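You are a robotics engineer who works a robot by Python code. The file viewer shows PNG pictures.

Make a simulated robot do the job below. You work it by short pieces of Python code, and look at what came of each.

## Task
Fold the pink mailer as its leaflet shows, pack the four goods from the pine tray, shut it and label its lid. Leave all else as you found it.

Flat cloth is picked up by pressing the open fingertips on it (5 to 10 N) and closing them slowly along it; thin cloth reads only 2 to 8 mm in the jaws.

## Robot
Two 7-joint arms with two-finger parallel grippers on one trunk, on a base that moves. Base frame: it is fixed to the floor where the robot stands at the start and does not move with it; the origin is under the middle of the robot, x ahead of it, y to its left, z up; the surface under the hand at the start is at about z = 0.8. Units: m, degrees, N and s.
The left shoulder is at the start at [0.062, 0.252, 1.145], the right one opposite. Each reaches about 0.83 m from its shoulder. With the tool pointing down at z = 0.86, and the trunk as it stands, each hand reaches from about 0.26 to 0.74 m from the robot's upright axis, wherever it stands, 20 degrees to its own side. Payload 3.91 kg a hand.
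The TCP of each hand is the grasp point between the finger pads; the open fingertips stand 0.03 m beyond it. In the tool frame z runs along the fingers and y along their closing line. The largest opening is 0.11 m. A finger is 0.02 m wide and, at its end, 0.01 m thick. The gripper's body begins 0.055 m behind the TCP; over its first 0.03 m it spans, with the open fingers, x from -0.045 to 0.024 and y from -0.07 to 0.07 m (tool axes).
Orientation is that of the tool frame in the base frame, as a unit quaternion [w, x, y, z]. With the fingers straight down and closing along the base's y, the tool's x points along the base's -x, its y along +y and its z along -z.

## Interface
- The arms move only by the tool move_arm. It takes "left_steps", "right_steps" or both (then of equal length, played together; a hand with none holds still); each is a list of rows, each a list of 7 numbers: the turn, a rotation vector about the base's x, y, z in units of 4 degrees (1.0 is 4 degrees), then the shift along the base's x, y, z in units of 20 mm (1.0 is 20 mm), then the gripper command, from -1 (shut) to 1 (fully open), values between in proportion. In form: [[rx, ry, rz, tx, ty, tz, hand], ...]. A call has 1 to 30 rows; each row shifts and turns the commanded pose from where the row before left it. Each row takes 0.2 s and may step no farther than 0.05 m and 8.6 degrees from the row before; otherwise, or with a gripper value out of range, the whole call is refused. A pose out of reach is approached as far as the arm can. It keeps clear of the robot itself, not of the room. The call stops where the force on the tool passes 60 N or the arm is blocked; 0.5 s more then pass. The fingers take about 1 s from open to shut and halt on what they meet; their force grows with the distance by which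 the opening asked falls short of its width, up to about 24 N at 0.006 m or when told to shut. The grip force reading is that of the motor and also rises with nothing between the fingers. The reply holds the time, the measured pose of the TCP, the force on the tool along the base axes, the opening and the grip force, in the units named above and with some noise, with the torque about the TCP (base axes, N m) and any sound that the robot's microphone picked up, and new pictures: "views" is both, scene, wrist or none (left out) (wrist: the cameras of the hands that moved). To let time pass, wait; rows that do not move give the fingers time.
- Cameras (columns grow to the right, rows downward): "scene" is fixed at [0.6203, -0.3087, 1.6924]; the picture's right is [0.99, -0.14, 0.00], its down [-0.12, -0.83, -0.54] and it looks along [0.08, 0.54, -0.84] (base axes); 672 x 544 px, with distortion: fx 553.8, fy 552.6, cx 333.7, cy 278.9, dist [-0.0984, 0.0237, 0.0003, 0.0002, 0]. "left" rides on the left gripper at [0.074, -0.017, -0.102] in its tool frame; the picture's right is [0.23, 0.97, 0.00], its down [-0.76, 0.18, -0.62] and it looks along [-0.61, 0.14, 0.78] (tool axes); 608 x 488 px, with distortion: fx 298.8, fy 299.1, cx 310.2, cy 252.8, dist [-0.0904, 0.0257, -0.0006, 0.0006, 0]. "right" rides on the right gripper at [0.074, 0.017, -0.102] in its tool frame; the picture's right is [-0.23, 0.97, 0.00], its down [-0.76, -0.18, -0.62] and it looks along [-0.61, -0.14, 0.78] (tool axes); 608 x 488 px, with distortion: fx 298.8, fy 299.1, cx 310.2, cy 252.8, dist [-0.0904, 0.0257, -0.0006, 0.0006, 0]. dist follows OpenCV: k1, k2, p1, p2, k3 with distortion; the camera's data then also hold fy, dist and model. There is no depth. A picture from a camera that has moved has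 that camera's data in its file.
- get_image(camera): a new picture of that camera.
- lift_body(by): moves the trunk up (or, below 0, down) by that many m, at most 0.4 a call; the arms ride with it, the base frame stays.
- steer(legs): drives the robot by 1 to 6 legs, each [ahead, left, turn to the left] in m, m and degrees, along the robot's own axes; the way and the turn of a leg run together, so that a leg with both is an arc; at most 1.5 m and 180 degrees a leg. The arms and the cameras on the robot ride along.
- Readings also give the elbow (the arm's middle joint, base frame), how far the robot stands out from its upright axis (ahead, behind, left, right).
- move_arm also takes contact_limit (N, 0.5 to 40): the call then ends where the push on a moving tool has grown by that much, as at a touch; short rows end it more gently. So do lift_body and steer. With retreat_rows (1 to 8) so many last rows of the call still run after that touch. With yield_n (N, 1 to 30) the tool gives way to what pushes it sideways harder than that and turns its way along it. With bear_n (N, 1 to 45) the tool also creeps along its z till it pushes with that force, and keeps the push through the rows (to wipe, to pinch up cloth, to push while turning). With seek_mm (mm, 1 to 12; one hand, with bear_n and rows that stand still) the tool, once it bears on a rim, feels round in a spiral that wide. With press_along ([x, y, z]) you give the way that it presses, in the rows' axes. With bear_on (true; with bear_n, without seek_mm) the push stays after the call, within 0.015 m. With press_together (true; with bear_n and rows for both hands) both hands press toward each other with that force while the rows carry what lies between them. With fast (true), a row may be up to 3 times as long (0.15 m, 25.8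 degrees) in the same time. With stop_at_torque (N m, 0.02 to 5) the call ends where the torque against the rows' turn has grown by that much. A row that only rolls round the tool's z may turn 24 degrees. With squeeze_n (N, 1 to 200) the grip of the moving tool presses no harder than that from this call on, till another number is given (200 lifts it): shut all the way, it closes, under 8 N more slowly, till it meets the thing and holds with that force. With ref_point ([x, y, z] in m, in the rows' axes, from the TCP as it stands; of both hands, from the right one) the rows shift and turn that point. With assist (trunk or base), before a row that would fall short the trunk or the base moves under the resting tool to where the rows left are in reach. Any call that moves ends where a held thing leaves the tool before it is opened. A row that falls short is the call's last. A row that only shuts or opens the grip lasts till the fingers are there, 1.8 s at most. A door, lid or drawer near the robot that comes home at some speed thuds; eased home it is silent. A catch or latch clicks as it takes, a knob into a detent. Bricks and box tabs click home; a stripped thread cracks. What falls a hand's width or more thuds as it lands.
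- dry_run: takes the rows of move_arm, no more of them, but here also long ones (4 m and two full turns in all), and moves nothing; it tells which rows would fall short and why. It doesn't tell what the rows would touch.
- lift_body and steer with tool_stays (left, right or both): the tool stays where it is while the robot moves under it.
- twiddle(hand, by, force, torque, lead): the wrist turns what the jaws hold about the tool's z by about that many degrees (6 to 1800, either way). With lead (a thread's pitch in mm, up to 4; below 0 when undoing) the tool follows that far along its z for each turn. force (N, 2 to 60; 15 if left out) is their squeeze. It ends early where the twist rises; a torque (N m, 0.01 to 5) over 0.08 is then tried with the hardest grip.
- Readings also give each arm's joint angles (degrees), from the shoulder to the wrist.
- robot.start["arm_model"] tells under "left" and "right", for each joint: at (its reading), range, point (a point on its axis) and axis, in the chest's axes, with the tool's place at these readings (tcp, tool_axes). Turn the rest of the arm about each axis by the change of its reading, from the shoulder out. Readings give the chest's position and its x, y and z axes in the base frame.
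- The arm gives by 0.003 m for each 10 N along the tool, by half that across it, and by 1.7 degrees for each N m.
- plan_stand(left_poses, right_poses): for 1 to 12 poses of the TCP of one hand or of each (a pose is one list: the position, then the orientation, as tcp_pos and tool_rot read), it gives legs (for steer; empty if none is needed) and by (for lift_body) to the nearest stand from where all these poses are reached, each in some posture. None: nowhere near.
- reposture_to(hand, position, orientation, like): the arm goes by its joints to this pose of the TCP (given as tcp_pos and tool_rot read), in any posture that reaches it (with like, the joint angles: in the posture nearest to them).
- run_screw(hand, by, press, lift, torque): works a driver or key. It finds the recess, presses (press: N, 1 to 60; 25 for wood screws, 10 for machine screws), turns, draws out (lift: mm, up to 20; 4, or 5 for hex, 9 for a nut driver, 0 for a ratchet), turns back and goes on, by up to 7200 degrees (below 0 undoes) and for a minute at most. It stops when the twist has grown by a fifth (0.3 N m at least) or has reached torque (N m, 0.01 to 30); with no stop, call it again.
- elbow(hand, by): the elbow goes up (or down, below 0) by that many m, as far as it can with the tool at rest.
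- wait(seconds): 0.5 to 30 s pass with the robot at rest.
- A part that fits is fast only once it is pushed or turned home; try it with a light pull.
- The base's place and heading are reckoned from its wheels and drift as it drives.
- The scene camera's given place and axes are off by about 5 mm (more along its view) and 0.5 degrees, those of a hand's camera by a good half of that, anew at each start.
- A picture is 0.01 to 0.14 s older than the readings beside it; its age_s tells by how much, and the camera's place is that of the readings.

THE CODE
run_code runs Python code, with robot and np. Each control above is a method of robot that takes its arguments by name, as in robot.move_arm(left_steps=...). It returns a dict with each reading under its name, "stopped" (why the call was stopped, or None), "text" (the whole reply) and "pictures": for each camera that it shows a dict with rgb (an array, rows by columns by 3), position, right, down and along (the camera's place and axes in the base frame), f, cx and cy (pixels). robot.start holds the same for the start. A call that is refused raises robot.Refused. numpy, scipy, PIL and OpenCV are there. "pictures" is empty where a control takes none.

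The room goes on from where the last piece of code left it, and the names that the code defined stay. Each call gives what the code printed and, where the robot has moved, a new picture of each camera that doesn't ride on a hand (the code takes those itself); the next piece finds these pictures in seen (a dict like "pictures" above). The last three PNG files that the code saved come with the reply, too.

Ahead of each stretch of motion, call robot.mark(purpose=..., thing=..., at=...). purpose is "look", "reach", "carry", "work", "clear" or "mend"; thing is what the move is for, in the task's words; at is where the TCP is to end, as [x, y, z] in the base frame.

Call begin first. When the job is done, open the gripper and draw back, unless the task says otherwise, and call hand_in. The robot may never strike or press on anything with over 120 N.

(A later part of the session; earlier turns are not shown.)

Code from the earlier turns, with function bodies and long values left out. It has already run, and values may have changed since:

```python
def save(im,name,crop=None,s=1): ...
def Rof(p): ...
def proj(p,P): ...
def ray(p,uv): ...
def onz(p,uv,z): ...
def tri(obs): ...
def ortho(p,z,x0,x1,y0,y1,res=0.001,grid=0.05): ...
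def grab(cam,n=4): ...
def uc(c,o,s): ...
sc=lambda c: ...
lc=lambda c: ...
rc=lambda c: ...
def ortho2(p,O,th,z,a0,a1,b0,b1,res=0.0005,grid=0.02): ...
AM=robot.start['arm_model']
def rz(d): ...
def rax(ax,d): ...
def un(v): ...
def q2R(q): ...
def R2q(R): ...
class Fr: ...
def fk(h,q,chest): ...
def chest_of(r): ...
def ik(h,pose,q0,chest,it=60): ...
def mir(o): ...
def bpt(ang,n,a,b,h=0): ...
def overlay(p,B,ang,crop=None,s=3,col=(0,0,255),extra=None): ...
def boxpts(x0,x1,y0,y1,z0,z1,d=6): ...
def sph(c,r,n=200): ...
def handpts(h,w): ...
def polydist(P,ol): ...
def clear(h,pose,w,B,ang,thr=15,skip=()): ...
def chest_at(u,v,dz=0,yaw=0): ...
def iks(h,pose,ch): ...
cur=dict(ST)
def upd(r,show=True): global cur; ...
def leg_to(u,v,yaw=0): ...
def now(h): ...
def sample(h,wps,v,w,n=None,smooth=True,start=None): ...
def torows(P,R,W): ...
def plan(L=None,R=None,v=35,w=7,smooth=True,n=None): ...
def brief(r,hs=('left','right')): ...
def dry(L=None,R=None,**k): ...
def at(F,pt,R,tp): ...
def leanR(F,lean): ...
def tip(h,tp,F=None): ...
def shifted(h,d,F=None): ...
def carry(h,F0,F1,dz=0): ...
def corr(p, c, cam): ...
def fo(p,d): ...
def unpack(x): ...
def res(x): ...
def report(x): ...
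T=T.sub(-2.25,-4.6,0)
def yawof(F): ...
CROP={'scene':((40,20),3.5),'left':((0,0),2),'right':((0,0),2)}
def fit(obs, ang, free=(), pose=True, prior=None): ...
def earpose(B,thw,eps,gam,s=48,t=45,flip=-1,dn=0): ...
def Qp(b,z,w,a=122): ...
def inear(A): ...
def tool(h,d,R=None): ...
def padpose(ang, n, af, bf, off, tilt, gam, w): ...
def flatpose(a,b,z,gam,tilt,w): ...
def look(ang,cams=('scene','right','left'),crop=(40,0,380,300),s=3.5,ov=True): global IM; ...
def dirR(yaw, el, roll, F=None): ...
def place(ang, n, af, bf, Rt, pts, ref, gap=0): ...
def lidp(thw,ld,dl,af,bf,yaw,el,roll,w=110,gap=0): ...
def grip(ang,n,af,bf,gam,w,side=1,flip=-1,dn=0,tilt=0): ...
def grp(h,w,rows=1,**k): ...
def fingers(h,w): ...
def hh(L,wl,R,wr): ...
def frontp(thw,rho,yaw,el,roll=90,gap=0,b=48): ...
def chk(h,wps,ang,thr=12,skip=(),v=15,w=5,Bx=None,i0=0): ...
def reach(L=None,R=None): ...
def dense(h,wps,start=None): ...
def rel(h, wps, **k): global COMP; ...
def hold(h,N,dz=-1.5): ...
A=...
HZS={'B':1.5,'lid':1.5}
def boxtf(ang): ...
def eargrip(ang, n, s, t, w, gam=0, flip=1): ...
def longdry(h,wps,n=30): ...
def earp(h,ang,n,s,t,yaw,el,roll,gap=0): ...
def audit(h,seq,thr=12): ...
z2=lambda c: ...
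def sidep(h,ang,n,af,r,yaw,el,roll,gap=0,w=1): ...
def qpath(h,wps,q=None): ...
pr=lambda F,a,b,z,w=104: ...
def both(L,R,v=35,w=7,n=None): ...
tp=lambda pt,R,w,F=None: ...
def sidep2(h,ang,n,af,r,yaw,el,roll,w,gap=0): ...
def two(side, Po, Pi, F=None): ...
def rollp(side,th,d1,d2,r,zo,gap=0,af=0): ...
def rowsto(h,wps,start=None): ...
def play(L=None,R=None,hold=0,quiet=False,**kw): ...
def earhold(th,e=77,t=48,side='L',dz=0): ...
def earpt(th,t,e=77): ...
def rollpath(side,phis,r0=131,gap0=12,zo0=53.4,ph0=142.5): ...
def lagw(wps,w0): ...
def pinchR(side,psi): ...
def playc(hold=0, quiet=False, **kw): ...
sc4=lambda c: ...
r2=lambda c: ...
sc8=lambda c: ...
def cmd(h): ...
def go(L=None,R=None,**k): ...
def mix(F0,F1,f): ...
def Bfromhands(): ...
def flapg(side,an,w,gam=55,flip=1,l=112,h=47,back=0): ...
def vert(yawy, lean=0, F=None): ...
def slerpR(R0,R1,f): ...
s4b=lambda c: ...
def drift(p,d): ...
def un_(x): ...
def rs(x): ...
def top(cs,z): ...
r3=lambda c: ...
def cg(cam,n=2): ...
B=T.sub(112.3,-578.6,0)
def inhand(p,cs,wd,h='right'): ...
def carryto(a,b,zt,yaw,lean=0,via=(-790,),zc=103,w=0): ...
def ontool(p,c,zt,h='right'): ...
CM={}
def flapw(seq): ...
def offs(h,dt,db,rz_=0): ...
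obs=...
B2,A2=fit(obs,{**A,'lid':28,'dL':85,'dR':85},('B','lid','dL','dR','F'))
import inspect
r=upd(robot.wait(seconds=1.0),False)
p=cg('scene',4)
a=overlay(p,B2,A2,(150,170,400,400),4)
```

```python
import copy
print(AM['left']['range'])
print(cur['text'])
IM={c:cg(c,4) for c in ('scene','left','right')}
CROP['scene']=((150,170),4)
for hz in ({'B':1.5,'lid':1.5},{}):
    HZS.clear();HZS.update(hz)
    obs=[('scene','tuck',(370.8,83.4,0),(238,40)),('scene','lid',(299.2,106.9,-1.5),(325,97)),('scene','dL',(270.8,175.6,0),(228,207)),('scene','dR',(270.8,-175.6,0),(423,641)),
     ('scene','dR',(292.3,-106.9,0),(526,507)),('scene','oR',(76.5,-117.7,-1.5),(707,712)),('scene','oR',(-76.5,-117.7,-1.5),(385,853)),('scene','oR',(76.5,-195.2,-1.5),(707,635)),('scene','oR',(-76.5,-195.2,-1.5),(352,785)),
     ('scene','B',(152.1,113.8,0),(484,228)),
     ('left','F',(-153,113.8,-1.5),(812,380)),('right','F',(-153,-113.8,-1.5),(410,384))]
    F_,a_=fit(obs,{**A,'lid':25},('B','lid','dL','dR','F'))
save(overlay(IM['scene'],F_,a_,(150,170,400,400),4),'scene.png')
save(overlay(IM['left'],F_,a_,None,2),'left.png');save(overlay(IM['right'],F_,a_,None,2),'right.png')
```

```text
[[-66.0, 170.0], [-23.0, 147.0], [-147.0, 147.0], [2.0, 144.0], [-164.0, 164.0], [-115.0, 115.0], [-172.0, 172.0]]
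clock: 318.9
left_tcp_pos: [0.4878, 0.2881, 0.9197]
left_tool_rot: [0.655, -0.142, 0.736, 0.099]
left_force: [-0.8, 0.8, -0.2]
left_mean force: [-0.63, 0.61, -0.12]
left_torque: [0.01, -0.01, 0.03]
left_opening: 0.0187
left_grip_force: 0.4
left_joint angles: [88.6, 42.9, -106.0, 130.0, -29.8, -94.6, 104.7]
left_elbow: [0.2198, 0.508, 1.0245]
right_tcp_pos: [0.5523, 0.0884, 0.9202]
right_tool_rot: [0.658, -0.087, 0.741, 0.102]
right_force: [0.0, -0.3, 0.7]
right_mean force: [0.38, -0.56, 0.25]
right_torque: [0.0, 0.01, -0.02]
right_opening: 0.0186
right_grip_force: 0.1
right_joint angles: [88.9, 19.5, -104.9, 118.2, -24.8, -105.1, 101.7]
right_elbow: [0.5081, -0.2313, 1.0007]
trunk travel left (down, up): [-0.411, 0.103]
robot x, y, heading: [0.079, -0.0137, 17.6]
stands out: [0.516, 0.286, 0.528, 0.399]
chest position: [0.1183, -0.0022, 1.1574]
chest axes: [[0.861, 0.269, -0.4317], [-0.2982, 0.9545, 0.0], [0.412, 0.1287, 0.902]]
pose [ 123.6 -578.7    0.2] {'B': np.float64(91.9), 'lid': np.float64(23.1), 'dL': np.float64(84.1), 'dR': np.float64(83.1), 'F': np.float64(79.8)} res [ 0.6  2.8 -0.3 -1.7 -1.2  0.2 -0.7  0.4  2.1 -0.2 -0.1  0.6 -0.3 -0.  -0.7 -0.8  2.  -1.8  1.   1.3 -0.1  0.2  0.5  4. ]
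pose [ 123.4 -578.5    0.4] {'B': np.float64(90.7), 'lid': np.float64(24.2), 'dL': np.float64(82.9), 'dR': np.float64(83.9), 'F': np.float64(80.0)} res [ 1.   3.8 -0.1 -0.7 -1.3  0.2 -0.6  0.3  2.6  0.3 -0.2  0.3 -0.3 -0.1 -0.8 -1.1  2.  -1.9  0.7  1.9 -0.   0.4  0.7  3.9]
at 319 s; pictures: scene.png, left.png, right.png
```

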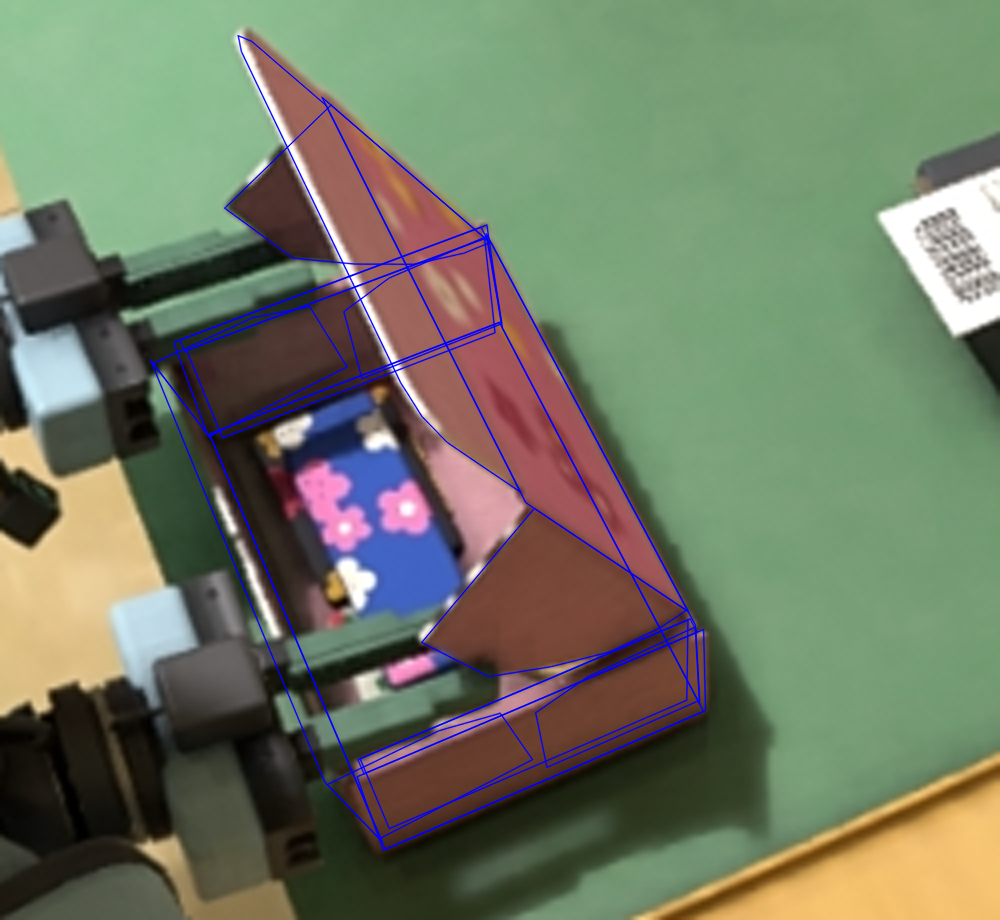

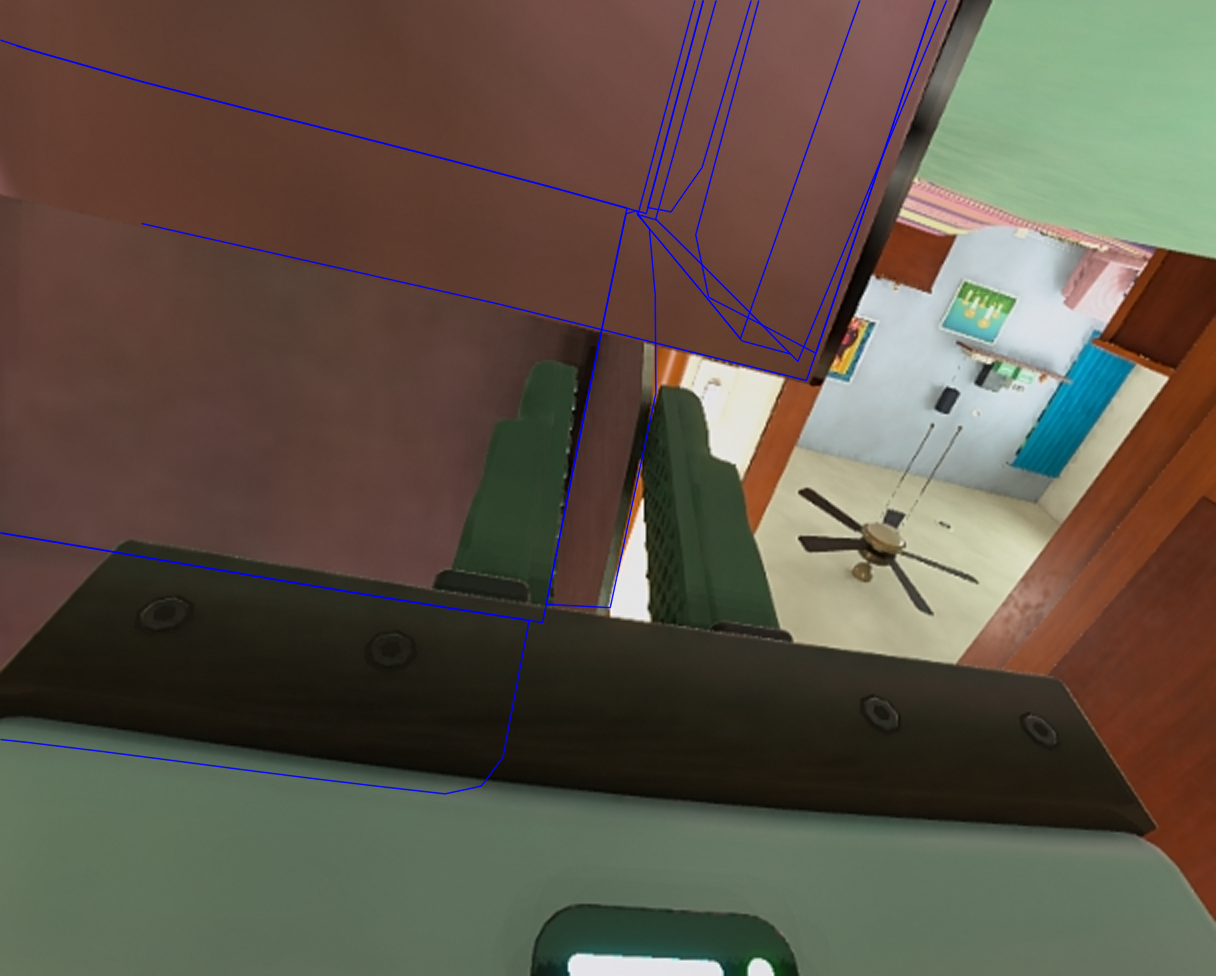

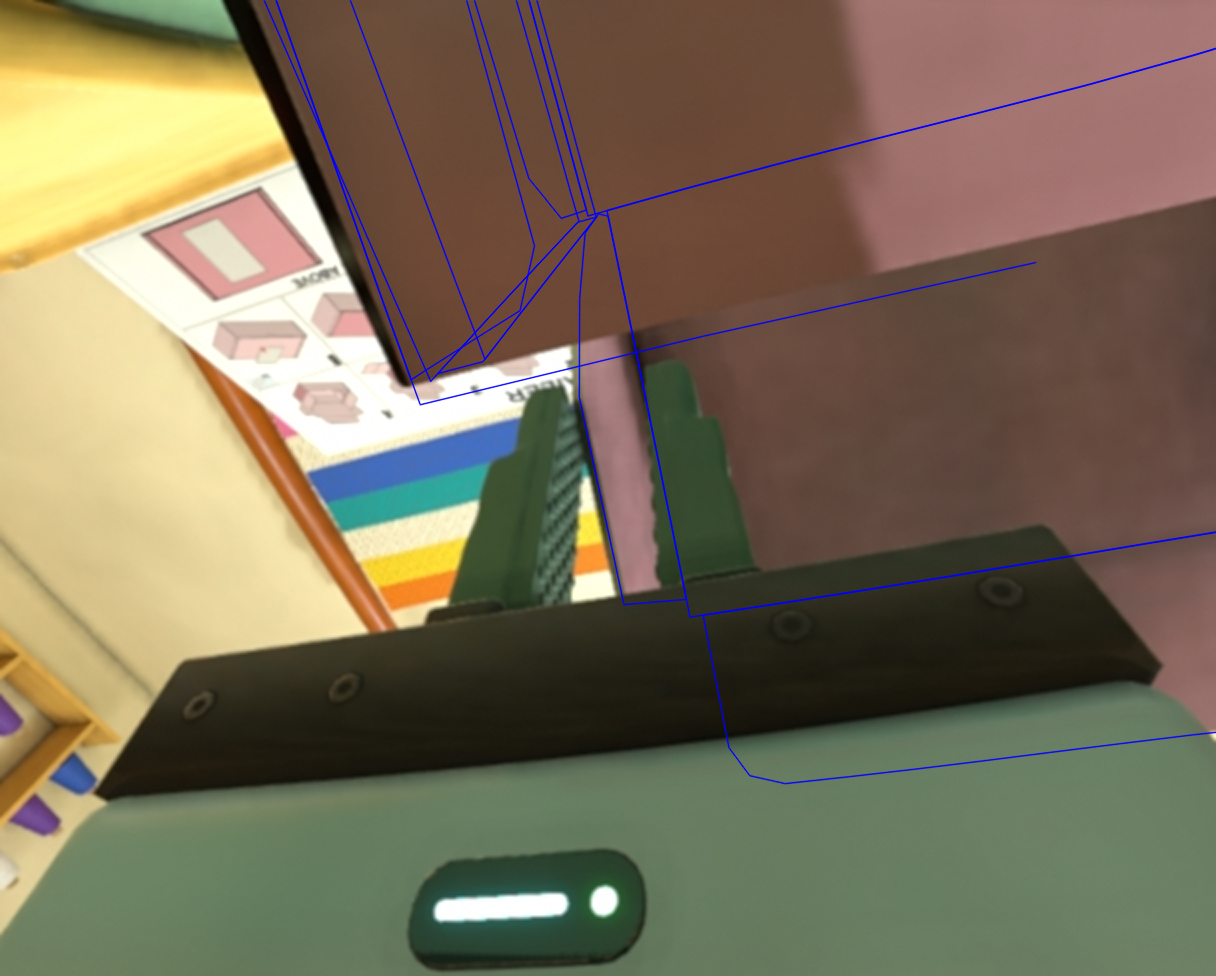

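```python
HZS.clear()
B=T.sub(122.8,-578.6,0.3)
A={**A,'B':90.5,'lid':24.5,'dL':84,'dR':84,'F':85}
def fg(d,lid,w,gam=55,l=110,h=47,back=0,side='L'):
    return flapg(side,{**A,'d'+side:d,'lid':lid},w,gam,-1 if side=='L' else 1,l,h,back)
W1={s:[fg(90,24.5,17,37,80,55,side=s),fg(89,24.5,14,47,96,49,side=s),fg(88,24.5,11,55,110,47,side=s)] for s in 'LR'}
for s,h in (('L','left'),('R','right')):
    print([B.inv(p[0]+p[1][:,2]*.03).round(1) for p in W1[s]],tip(h,(0,0,30)).round(1))
    chk(h,W1[s],A,thr=8)
    qpath(h,W1[s]+[fg(94,47,0,side=s)])
def tuckg(lid,th,w,s=46,depth=14,tilt=0,flip=1,back=0,Bang=None):
    an={**A,'lid':lid,'tuck':th,'dL':90,'dR':90}
    if Bang: an['B']=Bang
    P,R,w=grip(an,'tuck',299.2+s,102-depth,-tilt,w,side=1,flip=flip)
    return (P-R[:,2]*back/1000,R,w)
qL=ik('left',fg(94,47,0),cur['left_joint angles'],chest_of(cur))[0]
for flip in (1,-1):
    print('flip',flip,(B.R.T@tuckg(47,0,0,flip=flip)[1]).round(2).T)
    g0=tuckg(47,0,20,flip=flip,back=30);f0=fg(94,47,0,back=30)
    tr=[(f0[0]+(g0[0]-f0[0])*f+B.R@np.array([0,.04,0])*np.sin(np.pi*f),slerpR(f0[1],g0[1],f),20) for f in (0.2,.4,.6,.8,1)]
    qpath('left',tr+[tuckg(47,t,0,flip=flip) for t in (0,25,50,75,98)]+[tuckg(66,98,0,flip=flip)],qL)
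```

```text
[array([ 20.6, 106.9, 121. ]), array([ 17.8, 107.4, 133. ]), array([ 11.8, 108. , 142.8])] [-12.4 106.9 116. ]
left 8 {'f+:dL': (0, 0), 'f-:dL': (7, 6)}
[ 21. 107. 121.] [ 87  45 -96 128 -21 -85  97] 0
[ 18. 107. 133.] [ 89  47 -89 132  -4 -85  89] 0
[ 12. 108. 143.] [ 93  47 -85 133  11 -86  85] 0
[ -8. 105. 114.] [ 73  44 -89 129 -34 -89  95] 0
[array([  20.6, -106.9,  121. ]), array([  17.8, -107.4,  133. ]), array([  11.8, -108. ,  142.8])] [ -12.  -105.   116.8]
right 8 {'f-:dR': (0, 0), 'f+:dR': (7, 6)}
[  21. -107.  121.] [ 86  23 -94 117 -20 -95  92] 0
[  18. -107.  133.] [ 86  24 -86 121  -6 -95  84] 0
[  12. -108.  143.] [ 88  24 -81 122   6 -98  81] 0
[  -8. -105.  114.] [ 72  21 -87 118 -35 -96  87] 0
flip 1 [[-0.74  0.    0.68]
 [-0.68  0.   -0.74]
 [ 0.   -1.    0.  ]]
[-41. 123. 127.] [ 80  60 -84 143  -6 -72 108] 0
[-47. 133. 140.] [ 85  73 -77 139  30 -41 107] 0
[-54. 128. 158.] [ 94  77 -81 128  94 -25  68] 0
[-62. 110. 182.] [ 76  71 -61 116 139 -39  41] 0
[-68.  88. 209.] [ 54  54 -33 106 144 -58  53] 0
[-68.  58. 209.] [ 50  44 -25 107 132 -59  62] 0
[-77.  58. 191.] [ 43  37 -16 108 123 -66  41] 0
[-79.  58. 171.] [ 40  31 -10 107 117 -72  16] 0
[-72.  58. 153.] [ 39  26  -8 103 114 -77 -10] 0
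[-60.  58. 140.] [ 40  23  -7  99 112 -80 -35] 0
[-72.  58.  92.] [ 36  22  -7  96 111 -81 -61] 0
flip -1 [[ 0.74 -0.   -0.68]
 [ 0.68 -0.    0.74]
 [ 0.   -1.    0.  ]]
[-39. 121. 139.] [ 78  60 -98 135 -49 -68 100] 0
[-43. 130. 159.] [ 78  71 -94 131 -73 -43 115] 0
[-49. 126. 178.] [  87   75  -98  123 -113  -32  150] 0
[-58. 110. 194.] [ 122   68 -131  114 -136  -44  170] 0
[-68.  88. 209.] [ 138   54 -147  106 -144  -58  172] 4
[-68.  58. 209.] [ 136   51 -144  107 -141  -54  170] 0
[-77.  58. 191.] [ 128   55 -136  108 -147  -50  148] 0
[-79.  58. 171.] [ 122   56 -132  107 -151  -50  123] 0
[-72.  58. 153.] [ 118   54 -130  103 -151  -51   97] 0
[-60.  58. 140.] [ 116   52 -129   99 -151  -53   74] 0
[-72.  58.  92.] [ 110   50 -129   96 -150  -55   49] 0
at 319 s; pictures: none, as the robot has not moved
```

```python
def fg(d,lid,w,gam=50,l=98,h=48,back=0,side='L'):
    g=np.radians(gam)
    return flapg(side,{**A,'d'+side:d,'lid':lid},w,gam,-1 if side=='L' else 1,l+30*np.sin(g),h+30*np.cos(g),back)
W1={s:[fg(90,24.5,17,36,78,55,side=s),fg(89,24.5,14,43,88,50,side=s),fg(87.5,24.5,10,side=s)] for s in 'LR'}
for s,h in (('L','left'),('R','right')):
    chk(h,W1[s],A,thr=8)
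    qpath(h,W1[s]+[fg(94,47,0,side=s),fg(94,47,0,back=32,side=s)])
    print(clear(h,fg(94,47,0,side=s)[:2],3,B,{**A,'lid':47,'dL':94,'dR':94},25))
def tuckg(lid,th,w,s=45,tilt=9,back=0,Bang=None,F=None,lag=0):
    an={**A,'lid':lid,'tuck':th,'dL':90,'dR':90}
    if Bang: an['B']=Bang
    R,t=boxtf(an)['tuck'];g=np.radians(tilt);F=F or B
    z=-np.cos(g)*R[:,1]+np.sin(g)*R[:,0]
    Rt=F.rot(rax((0,-1,0),lag)@z,rax((0,-1,0),lag)@R[:,2])
    P,Rt=at(F,R@np.array([299.2+s,108,0])+t,Rt,(0,0,9+back))
    return (P,Rt,w)
print((B.R.T@tuckg(66,98,0)[1]).round(2).T)
for lid,th,Bg in ((47,0,90.3),(47,60,90.3),(55,98,90.3),(66,98,86),(71,98,86),(73,98,86)):
    an={**A,'lid':lid,'tuck':th,'dL':90,'dR':90,'B':Bg}
    print(lid,th,'tip',bpt(an,'tuck',370.8,0,-1.5).round(1),'wall',bpt(an,'F',-153,0,1.5).round(1),clear('left',tuckg(lid,th,3,Bang=Bg)[:2],3,B,an,22,skip=('tuck',)))
def Rhold(dz=0,a=0,w=70,lean=12,db=0):
    l=np.radians(lean);R=B.rot((0,np.sin(l),-np.cos(l)),(-1,0,0))
    return (*at(B,(a,-119.2+db,80.5+dz),R,(-3,0,30)),w)
print((B.R.T@Rhold()[1]).round(2).T)
for lid,th in ((47,60),(55,98),(66,98)):
    print(clear('right',Rhold()[:2],70,B,{**A,'lid':lid,'tuck':th,'dL':90,'dR':90},20))
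qR=ik('right',fg(94,47,0,side='R'),cur['right_joint angles'],chest_of(cur))[0]
f0=fg(94,47,0,back=32,side='R');g0=Rhold(25,db=-8)
qpath('right',[(f0[0]+(g0[0]-f0[0])*f+B.R@np.array([0,-.05,0.02])*np.sin(np.pi*f),slerpR(f0[1],g0[1],f),20) for f in (0.2,.4,.6,.8,1)]+[Rhold()],qR)
```

```text
left 4 {'f+:dL': (1, 0), 'f-:dL': (7, 3)}
[ -8. 107. 125.] [ 84  46 -97 133 -25 -89  96] 0
[ -8. 108. 137.] [ 84  47 -89 136 -13 -88  89] 0
[-10. 109. 147.] [ 87  48 -84 138   1 -88  84] 0
[-30. 104. 109.] [ 66  43 -87 129 -45 -89  94] 0
[-62. 102. 110.] [ 56  43 -82 133 -51 -88  89] 0
{'f+:F': 22, 'f+:dL': 1, 'f+:eFL': 21, 'f+:oL': 20, 'f+:tL': 19, 'f+:iL': 20, 'f-:F': 23, 'f-:dL': 1, 'f-:tL': 22, 'f-:iL': 22}
right 4 {'f-:dR': (1, 0), 'f+:dR': (7, 3)}
[  -8. -107.  125.] [ 82  23 -94 122 -24 -99  90] 0
[  -8. -108.  137.] [ 79  23 -84 125 -16 -98  81] 0
[ -10. -109.  147.] [  79   23  -77  127   -6 -100   74] 0
[ -30. -104.  109.] [ 62  21 -83 118 -49 -92  84] 0
[ -62. -102.  110.] [ 51  19 -77 121 -57 -89  77] 0
{'f+:F': 23, 'f+:dR': 1, 'f+:tR': 22, 'f+:iR': 22, 'f-:F': 22, 'f-:dR': 1, 'f-:eFR': 21, 'f-:oR': 20, 'f-:tR': 19, 'f-:iR': 20}
[[-0.26  0.16 -0.95]
 [ 0.96 -0.   -0.27]
 [-0.04 -0.99 -0.15]]
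47 0 tip [-84.6   0.  227.5] wall [-80.8   0.   78.8] {}
47 60 tip [-101.8    0.   157.9] wall [-80.8   0.   78.8] {'f+:dL': 21}
55 98 tip [-79.4   0.   98.5] wall [-80.8   0.   78.8] {'f+:dL': 1, 'f-:dL': 14}
66 98 tip [-74.9   0.   80.2] wall [-80.8   0.   78.8] {'f+:F': 20, 'f+:dL': 1, 'f+:eFL': 14, 'f+:oL': 12, 'f+:tL': 11, 'f+:iL': 12, 'f-:F': 17, 'f-:dL': 14, 'f-:eFL': 20, 'f-:oL': 18, 'f-:tL': 17, 'f-:iL': 17}
71 98 tip [-74.6   0.   66.6] wall [-80.8   0.   78.8] {'f+:F': 14, 'f+:dL': 1, 'f+:eFL': 2, 'f+:oL': 1, 'f+:tL': 0, 'f+:iL': 1, 'f-:F': 4, 'f-:dL': 14, 'f-:eFL': 7, 'f-:oL': 5, 'f-:tL': 4, 'f-:iL': 4, 'cam:table': 18}
73 98 tip [-74.1   0.   61.1] wall [-80.8   0.   78.8] {'f+:F': 14, 'f+:dL': 1, 'f+:eFL': 0, 'f+:oL': 1, 'f+:tL': 0, 'f+:iL': 1, 'f-:F': 1, 'f-:dL': 14, 'f-:eFL': 2, 'f-:oL': 1, 'f-:tL': 0, 'f-:iL': 1, 'cam:table': 12}
[[ 0.   -0.98 -0.21]
 [-1.    0.    0.  ]
 [-0.    0.21 -0.98]]
{'f+:dR': 6, 'f+:eFR': 5, 'f+:oR': 3, 'f+:tR': 2, 'f+:iR': 3, 'f-:lid': 10, 'f-:dR': 5, 'f-:eBR': 8, 'f-:oR': 3, 'f-:tR': 2, 'f-:iR': 3, 'body:lid': 3, 'body:tuck': 10, 'body:dR': 3}
{'f+:lid': 16, 'f+:dR': 5, 'f+:eFR': 5, 'f+:oR': 3, 'f+:tR': 2, 'f+:iR': 3, 'f-:lid': 9, 'f-:dR': 5, 'f-:eBR': 8, 'f-:oR': 3, 'f-:tR': 2, 'f-:iR': 3, 'body:lid': 12, 'body:tuck': 16, 'body:dR': 14}
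{'f+:lid': 14, 'f+:dR': 5, 'f+:eFR': 5, 'f+:oR': 3, 'f+:tR': 2, 'f+:iR': 3, 'f-:lid': 7, 'f-:dR': 5, 'f-:eBR': 8, 'f-:oR': 3, 'f-:tR': 2, 'f-:iR': 3}
[ -45. -131.  120.] [ 75  36 -89 134 -23 -85  74] 0
[ -31. -152.  125.] [ 88  48 -86 136   9 -67  57] 0
[ -20. -157.  123.] [102  49 -88 128  46 -57  29] 0
[ -10. -148.  115.] [111  41 -91 112  76 -62  -2] 0
[   0. -130.  105.] [113  28 -92  92  93 -76 -26] 0
[  -0. -122.   80.] [110  26 -92  91  90 -75 -26] 0
at 319 s; pictures: none, as the robot has not moved
```

```python
robot.mark(purpose='reach',thing='dust flaps of the pink mailer',at=W1['R'][-1][0].tolist())
r=go(L=W1['L']+[fg(88,24.5,0)],R=W1['R']+[fg(88,24.5,0,side='R')],v=10,w=4,hold=2)
if not r['stopped'] and min(cur['left_opening'],cur['right_opening'])>0.0005 and min(cur['left_grip_force'],cur['right_grip_force'])>8:
    seq=[(95,24.5),(95,28),(95,33),(94,40),(93,47)]
    W2={s:[fg(d,l,0,side=s) for d,l in seq] for s in 'LR'}
    robot.mark(purpose='work',thing='lid of the pink mailer, flaps inside the side walls',at=W2['R'][-1][0].tolist())
    r=go(L=W2['L'],R=W2['R'],v=8,w=3,hold=2,contact_limit=12)
    A={**A,'lid':47,'dL':93,'dR':93}
look(A,crop=(150,170,400,400),s=4)
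```

```text
t=321.0 stop=None
 l T[  84.  -469.   160.2] B[-38.2 109.8 160.2] F[ 0.2  1.6 -0.8] Tq[-0.08 -0.01  0.03] w=2.0 g=23.9 q=[ 99  48 -97 138   3 -88  94]
 r T[  87.5 -688.5  159.3] B[ -35.9 -109.7  159.3] F[ 0.3 -1.3 -0.1] Tq[0.1  0.05 0.  ] w=2.0 g=23.8 q=[  95   24  -92  126    3 -101   91]
 left joints allow a turn about the tool's z of: [310.0, -170.0]
 right joints allow a turn about the tool's z of: [150.0, -210.0]
t=324.4 stop=None
 l T[  63.  -474.4  110.6] B[-59.2 104.5 110.6] F[-1.1  0.4  1.1] Tq[ 0.09 -0.19  0.03] w=2.0 g=24.3 q=[  88   41 -112  129  -38 -100  107]
 r T[  64.2 -683.4  110.3] B[ -59.1 -104.5  110.3] F[-1.6  0.1  3.1] Tq[-0.17 -0.19 -0.03] w=2.0 g=23.9 q=[  86   19 -107  118  -33 -107  101]
 left joints allow a turn about the tool's z of: [310.0, -140.0]
 right joints allow a turn about the tool's z of: [110.0, -290.0]
at 324 s; pictures: scene, scene.png, right.png, left.png
```

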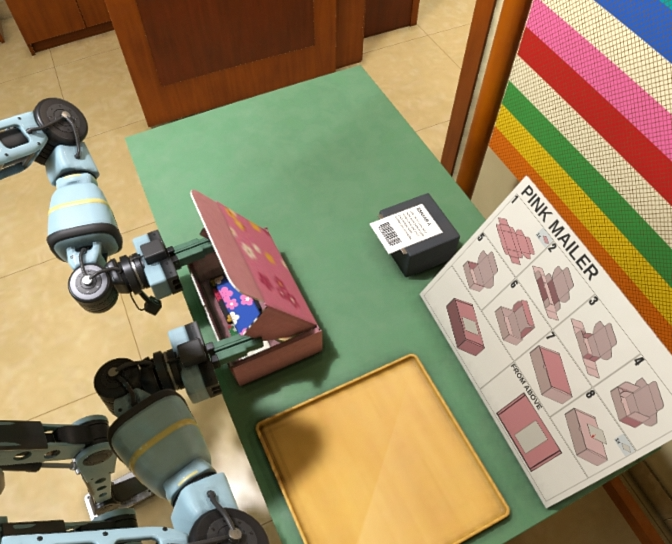

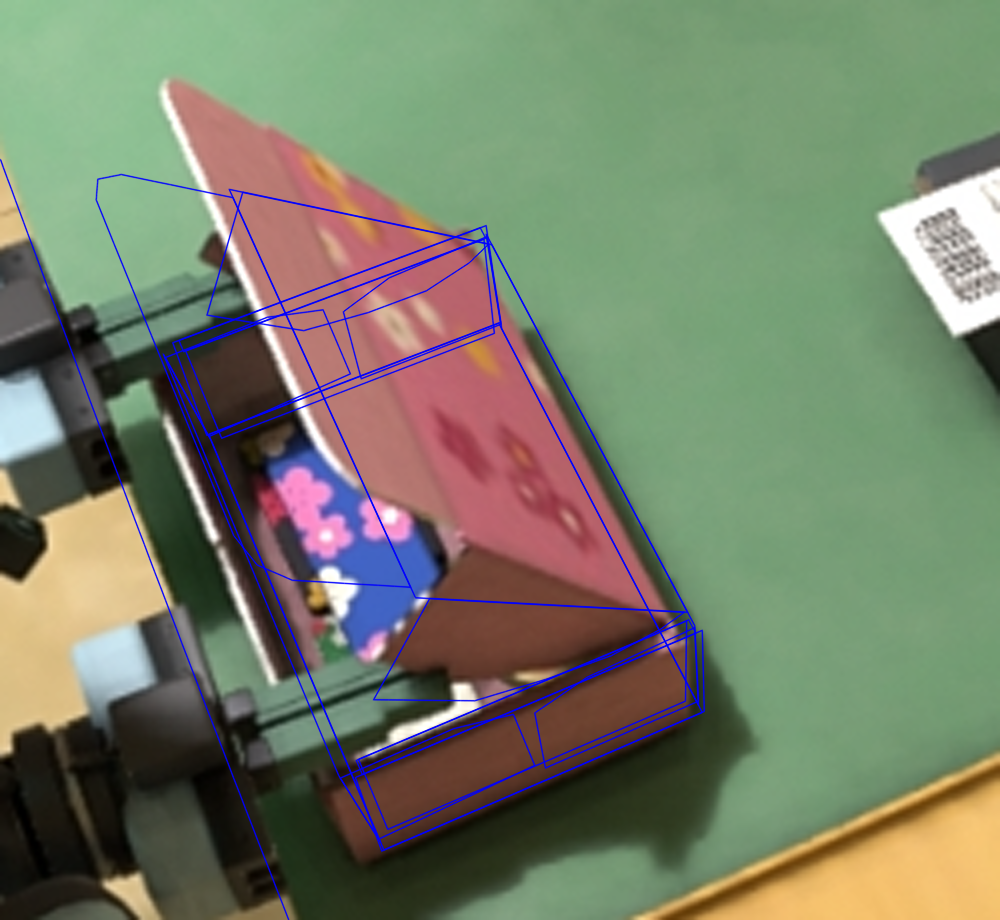

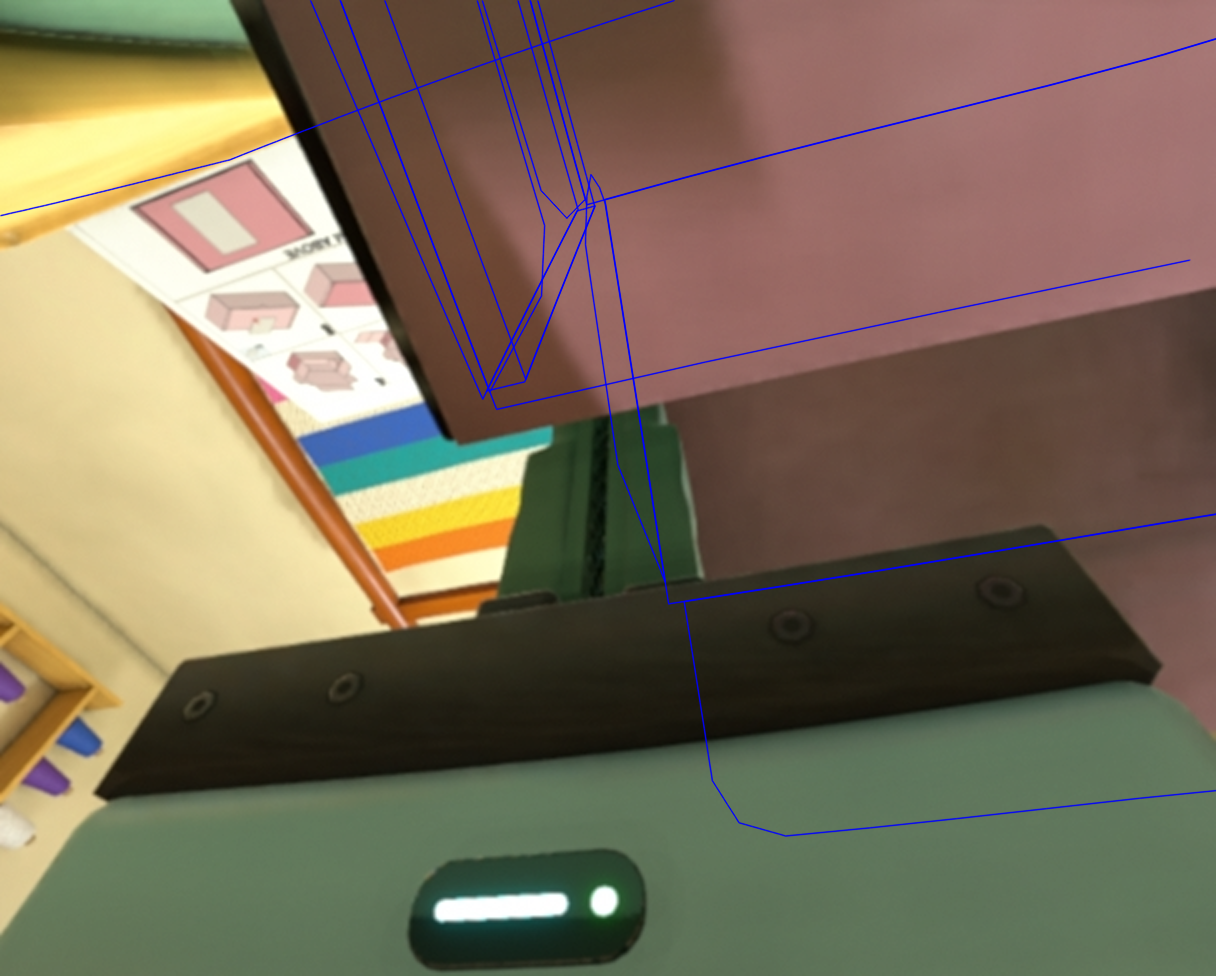

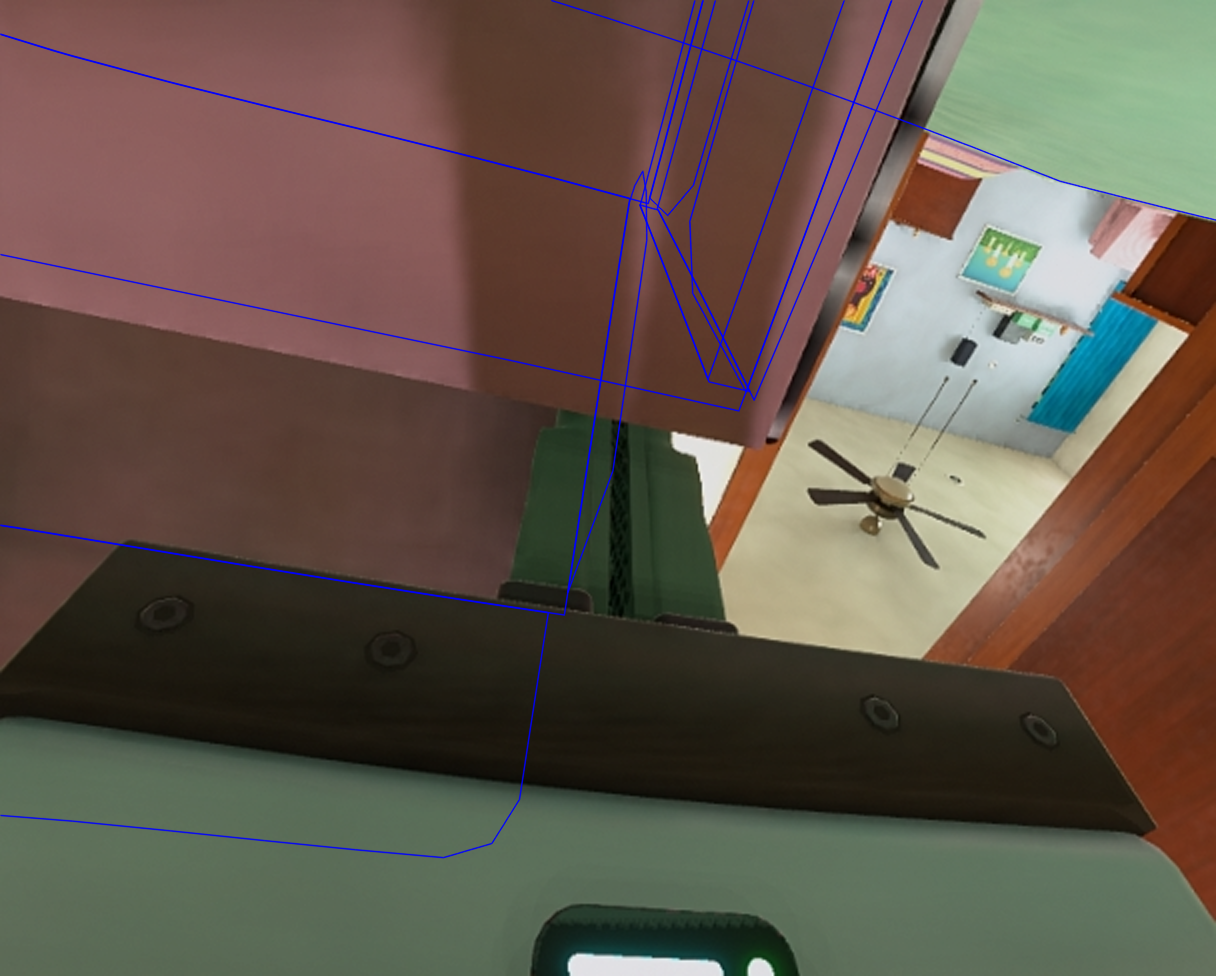

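```python
IM={c:cg(c,4) for c in ('scene','left','right')}
CROP['scene']=((150,170),4)
obs=[('scene','tuck',(370.8,83.4,0),(165,90)),('scene','lid',(299.2,106.9,-1.5),(268,126)),('scene','dL',(270.8,175.6,0),(201,256)),('scene','dR',(270.8,-175.6,0),(385,660)),
     ('scene','dR',(292.3,-106.9,0),(467,545)),('scene','oR',(76.5,-117.7,-1.5),(688,720)),('scene','oR',(-76.5,-117.7,-1.5),(365,863)),('scene','oR',(76.5,-195.2,-1.5),(688,645)),('scene','oR',(-76.5,-195.2,-1.5),(331,795)),
     ('left','F',(-153,113.8,-1.5),(765,445)),('right','F',(-153,-113.8,-1.5),(458,443))]
F_,a_=fit(obs,{**A,'lid':33},('lid','dL','dR','F'))
def hov(h,w):
    P,R=now(h);o=[]
    for s in (1,-1):
        for y in (w/2,w/2+10):
            q=np.array([[10,s*y,-20],[10,s*y,30],[-10,s*y,30],[-10,s*y,-20]])/1000;o.append(P+q@R.T)
    return o
save(overlay(IM['scene'],F_,a_,(190,270,340,400),7,extra=hov('right',2)),'scene.png')
save(IM['scene'],'left.png',(190,270,340,400),7)
save(IM['scene'],'right.png',(160,180,280,300),8)
for h in ('left','right'):
    R,t=boxtf(a_)['lid'];print(h,((tip(h,(0,0,30),F_)-t)@R-[152,0,0]).round(1))
```

```text
pose [ 114.3 -578.7    0.2] {'lid': np.float64(31.3), 'dL': np.float64(90.1), 'dR': np.float64(90.3), 'F': np.float64(83.9)} res [ 1.   3.9  1.5  0.7 -1.   0.3 -3.6  0.5  2.7 -0.3 -0.1  0.7 -0.5 -0.5 -1.2 -1.2  1.7 -2.1 -1.3  0.8  4.   0.8]
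left [ 77.3 105.6  64.9]
right [  76.8 -105.4   64.6]
at 324 s; pictures: scene.png, left.png, right.png
```

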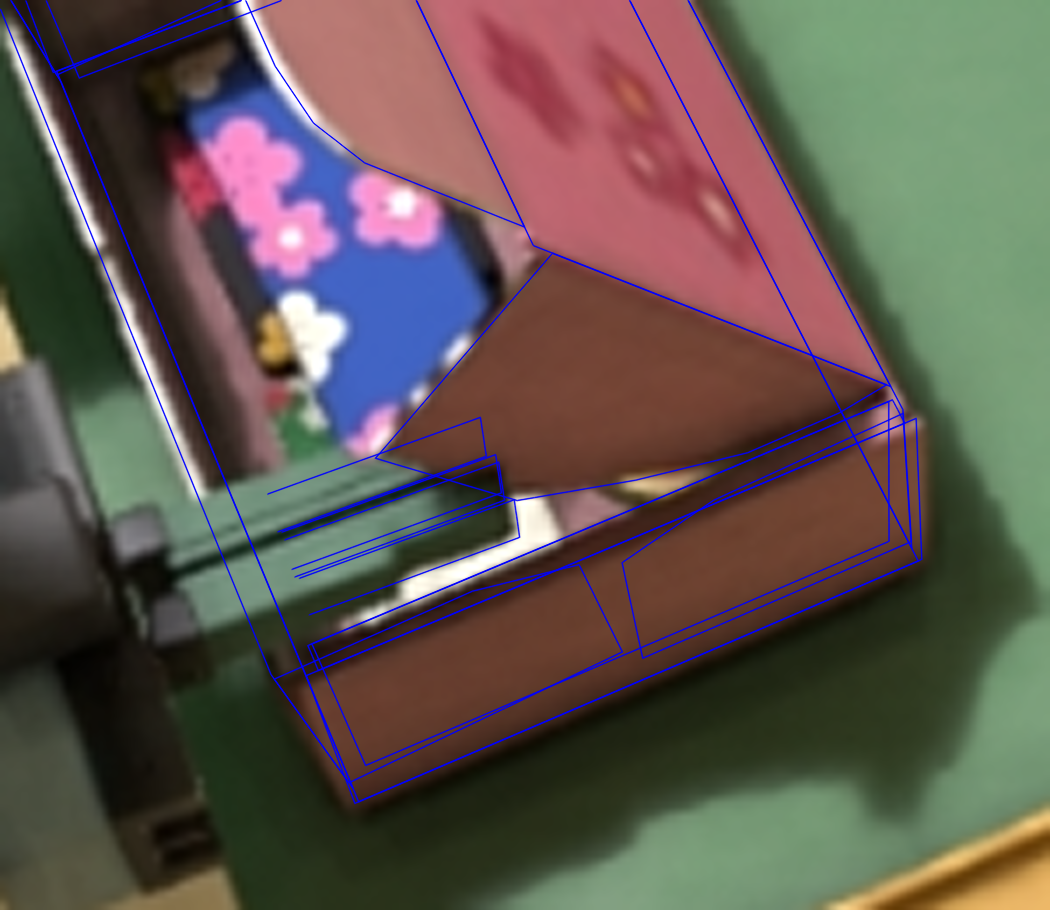

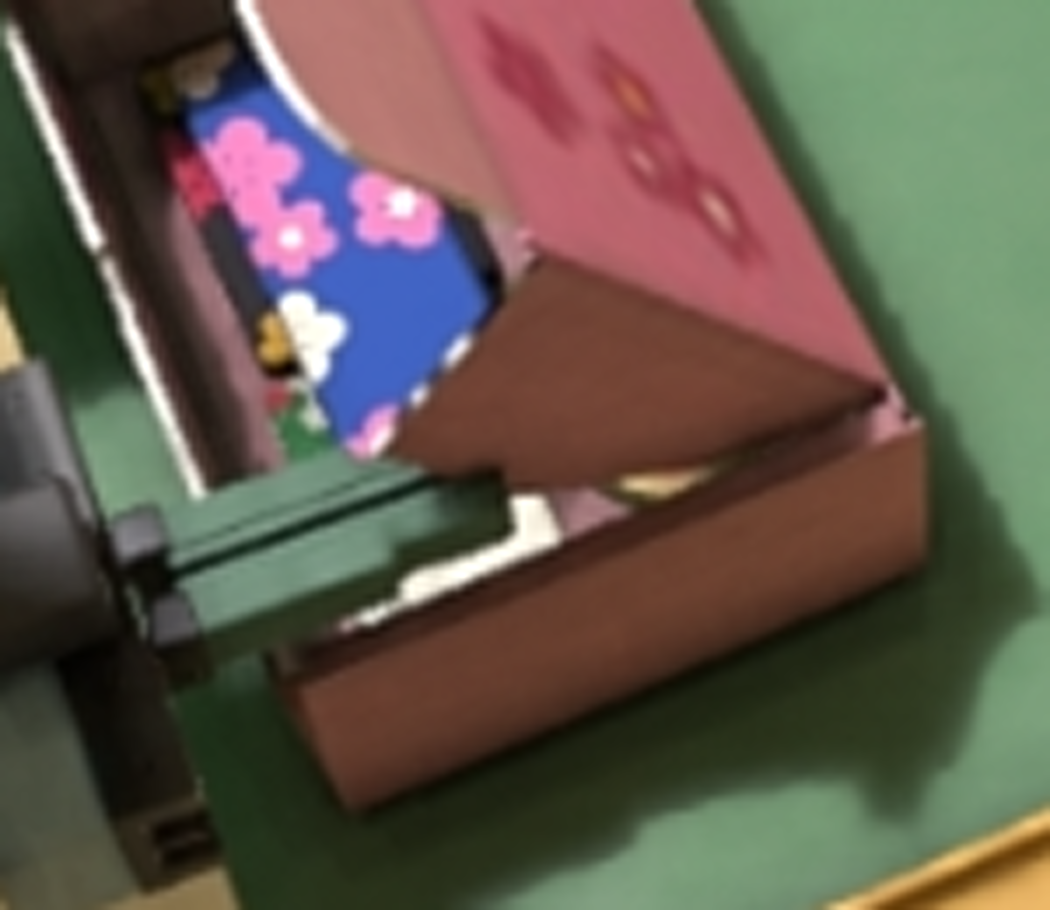

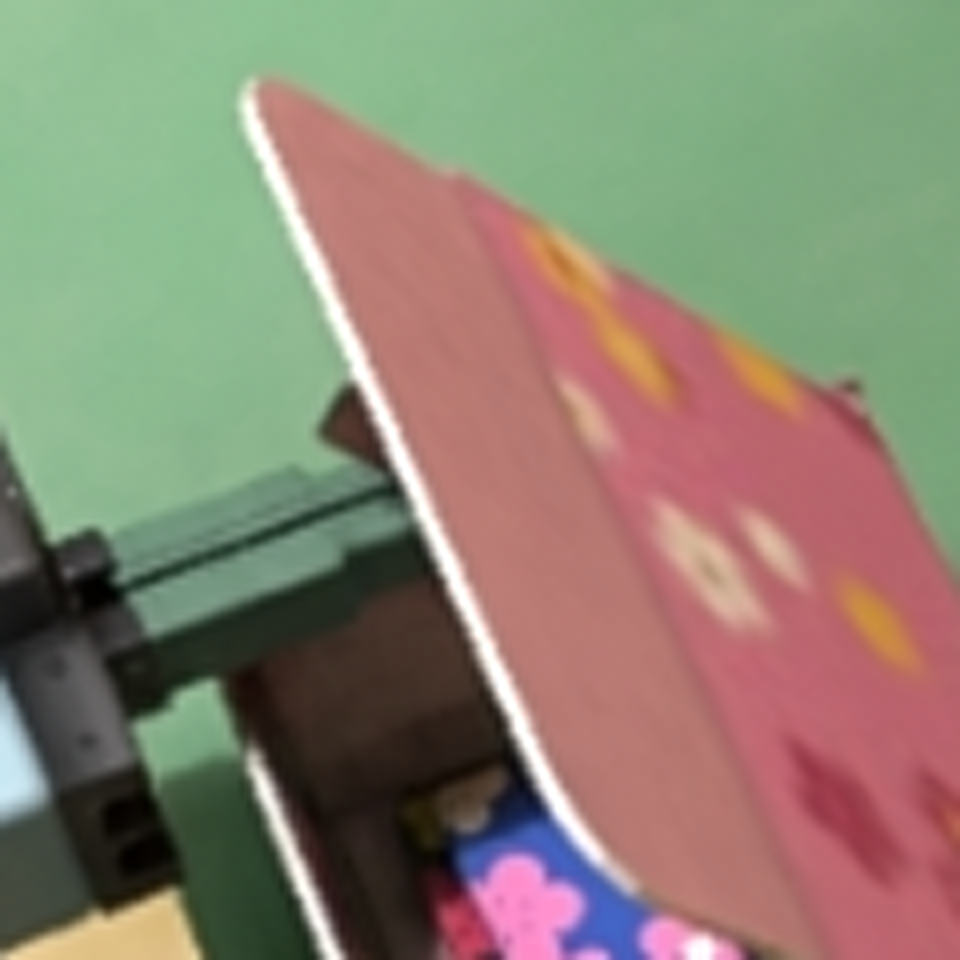

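```python
B=T.sub(114.3,-578.7,0.2);A={**A,'lid':31.3,'dL':91,'dR':91,'F':84.5,'B':90.5}
def about(pose,deg,rotfrac=1,piv=None):
    # turn about the lid's hinge (closing +), the tool turning by a part of it round its fingertip
    hp=B.p(piv if piv is not None else bpt(A,'lid',152.055,0));Rr=B.R@rax((0,-1,0),deg)@B.R.T;R2=B.R@rax((0,-1,0),deg*rotfrac)@B.R.T@pose[1]
    t=pose[0]+pose[1][:,2]*.027;t=hp+Rr@(t-hp);return (t-R2[:,2]*.027,R2)
WT={h:[(*about(CM[h],5.5),0)] for h in ('left','right')}
A3={**A,'lid':36.8}
for h in WT: print(B.inv(WT[h][0][0]+WT[h][0][1][:,2]*.03).round(1),clear(h,WT[h][0][:2],2,B,A3,12))
P0,R0_=WT['left'][0][:2]
g=tuckg(36.8,0,26,back=45);g1=tuckg(36.8,0,26,back=22)
f0=(P0-R0_[:,2]*.016+B.R@[0,0,.002],R0_,16)
def mid(f,db): return (f0[0]+(g[0]-f0[0])*f+B.R@np.array(db)/1000,slerpR(f0[1],g[1],f),16+10*f)
WL=[(P0-R0_[:,2]*.002,R0_,15),f0,mid(.12,(-12,22,8)),mid(.35,(-20,52,5)),mid(.6,(-15,55,0)),mid(.85,(-5,30,0)),g,g1]
S=dict(CM);CM['left']=(P0,R0_)
chk('left',WL,A3,thr=20);qpath('left',WL+[tuckg(36.8,0,0)]+[tuckg(l,t,0) for l,t in ((42,30),(50,70),(55,98),(70,98))])
print(both(WL,[(*WT['right'][0][:2],0)]))
CM.update(S)
print(longdry('left',WT['left']+WL))
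```

```text
[-23.9 104.4  99.5] {'f+:F': 7, 'f+:dL': 0, 'f+:eFL': 10, 'f+:oL': 7, 'f+:tL': 7, 'f+:iL': 8, 'f-:F': 8, 'f-:dL': 2}
[ -23.5 -104.4   99.5] {'f+:F': 8, 'f+:dR': 2, 'f-:F': 7, 'f-:dR': 0, 'f-:eFR': 10, 'f-:oR': 7, 'f-:tR': 7, 'f-:iR': 8}
left 43 {'f+:F': (7, 0), 'f+:dL': (2, 0), 'f+:eFL': (10, 0), 'f+:oL': (7, 0), 'f+:tL': (7, 0), 'f+:iL': (8, 0), 'f-:F': (8, 0), 'f-:dL': (0, 5), 'f-:eFL': (18, 0), 'f-:tL': (15, 0), 'f-:iL': (15, 0), 'f+:tuck': (14, 42), 'f-:tuck': (14, 42)}
[-26. 104.  99.] [ 72  43 -98 125 -51 -92 102] 0
[-40. 104. 101.] [ 62  43 -89 127 -56 -88  97] 0
[-48. 129. 117.] [ 62  56 -80 140 -36 -78 104] 0
[-55. 163. 134.] [ 70  79 -69 143  11 -40 115] 0
[-53. 170. 160.] [ 82  83 -70 124 122 -28  42] 0
[-45. 153. 201.] [ 64  66 -43 101 150 -61  43] 0
[-39. 132. 228.] [ 54  44 -20  92 144 -77  66] 0
[-41. 109. 231.] [ 51  35 -12  95 133 -80  73] 0
[-44.  87. 233.] [ 50  29  -9  97 127 -80  78] 0
[-71.  87. 201.] [ 46  27  -5  99 122 -87  43] 0
[-80.  87. 147.] [ 42  28  -6 100 115 -89  -8] 0
[-68.  87. 118.] [ 41  28  -7  99 111 -86 -43] 0
[-73.  87.  80.] [ 37  29  -8  98 109 -83 -63] 0
hh [79, 79, 86, 99, 112, 123, 135, 148, 164, 179, 193, 198, 199, 205, 207, 211, 213, 214, 216, 217, 216, 215, 214, 214, 214, 214, 211, 207, 199, 187]
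79
left hand would fall short: row 9, 10 (row 9: joint 4 at its end (1 is at the shoulder); short by 0.01 m and 6.0 degrees; another posture of the arm reaches the last pose; with assist the robot looks for a place from which the rows are in reach)
at 324 s; pictures: scene
```

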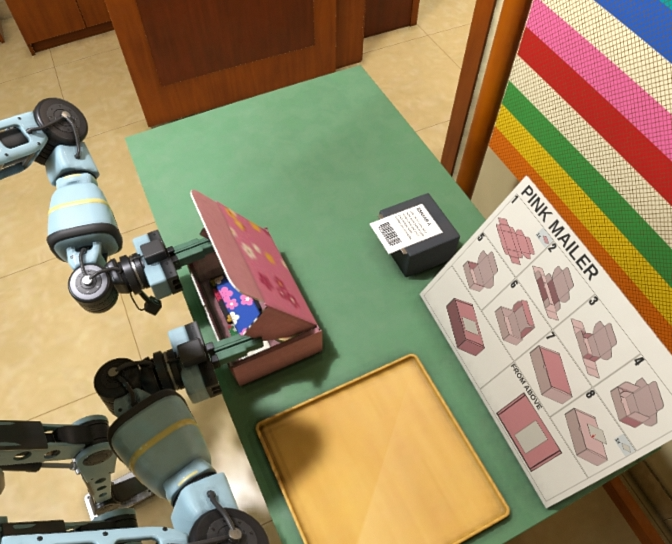

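```python
# orientation as yaw/elevation/roll
def yer(R):
    z=B.R.T@R[:,2];yw=np.degrees(np.arctan2(z[1],z[0]));el=-np.degrees(np.arcsin(z[2]))
    M=dirR(yw,el,0).T@R;return yw,el,np.degrees(np.arctan2(M[1,0],M[0,0]))
print(yer(R0_),yer(g[1]))
y0,e0,r0=yer(R0_);y1,e1,r1=yer(g[1])
if abs(r1-r0)>180: r1+=360*np.sign(r0-r1)
def ori(fy,fr): return dirR(y0+(y1-y0)*fy,e0+(e1-e0)*fy,r0+(r1-r0)*fr)
WL=[(P0-R0_[:,2]*.003,R0_,15),tp((-43,105,100),ori(0.03,0),15),tp((-47,130,102),ori(.2,0.03),16),tp((-42,160,118),ori(.48,.18),20),tp((-36,172,150),ori(.75,.42),24),tp((-34,160,195),ori(.93,.72),26),tp((-38,137,225),ori(1,.95),26),g1]
S=dict(CM);CM['left']=(P0,R0_)
chk('left',WL,A3,thr=20);qpath('left',WL)
CM.update(S)
print(longdry('left',WT['left']+WL))
```

```text
(np.float64(2.0304562585821397), np.float64(-2.9593047560608166), np.float64(87.59169721382979)) (np.float64(-95.48240580418545), np.float64(-7.148386952394731), np.float64(-52.35729479328461))
left 48 {'f+:F': (7, 0), 'f+:dL': (2, 0), 'f+:eFL': (10, 0), 'f+:oL': (7, 0), 'f+:tL': (7, 0), 'f+:iL': (8, 0), 'f-:F': (8, 0), 'f-:dL': (5, 0), 'f-:eFL': (14, 4), 'f-:tL': (11, 4), 'f-:iL': (11, 4), 'f-:oL': (12, 4), 'f+:tuck': (14, 47), 'f-:tuck': (14, 47)}
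[-27. 104.  99.] [ 72  43 -98 126 -51 -92 102] 0
[-43. 105. 100.] [ 64  46 -91 128 -56 -86  99] 0
[-47. 130. 102.] [ 63  62 -90 130 -65 -62 118] 0
[-42. 160. 118.] [ 106   71 -130  119 -100  -47  172] 97
[-36. 172. 150.] [ 143   63 -147  114 -115  -60  172] 504
[-34. 160. 195.] [ 165   68 -147  124 -121  -56  172] 854
[-38. 137. 225.] [ 122   59 -126   91 -157  -72   10] 0
[-41. 109. 231.] [ 124   57 -127   95 -155  -68   15] 0
left hand would fall short: row 10, 11, 12, 13, 14, 15, 16, 17, 18 (row 10: joint 7 at its end (1 is at the shoulder); short by 0.007 m and 6.0 degrees; another posture of the arm reaches the last pose; with assist the robot looks for a place from which the rows are in reach)
at 324 s; pictures: scene
```

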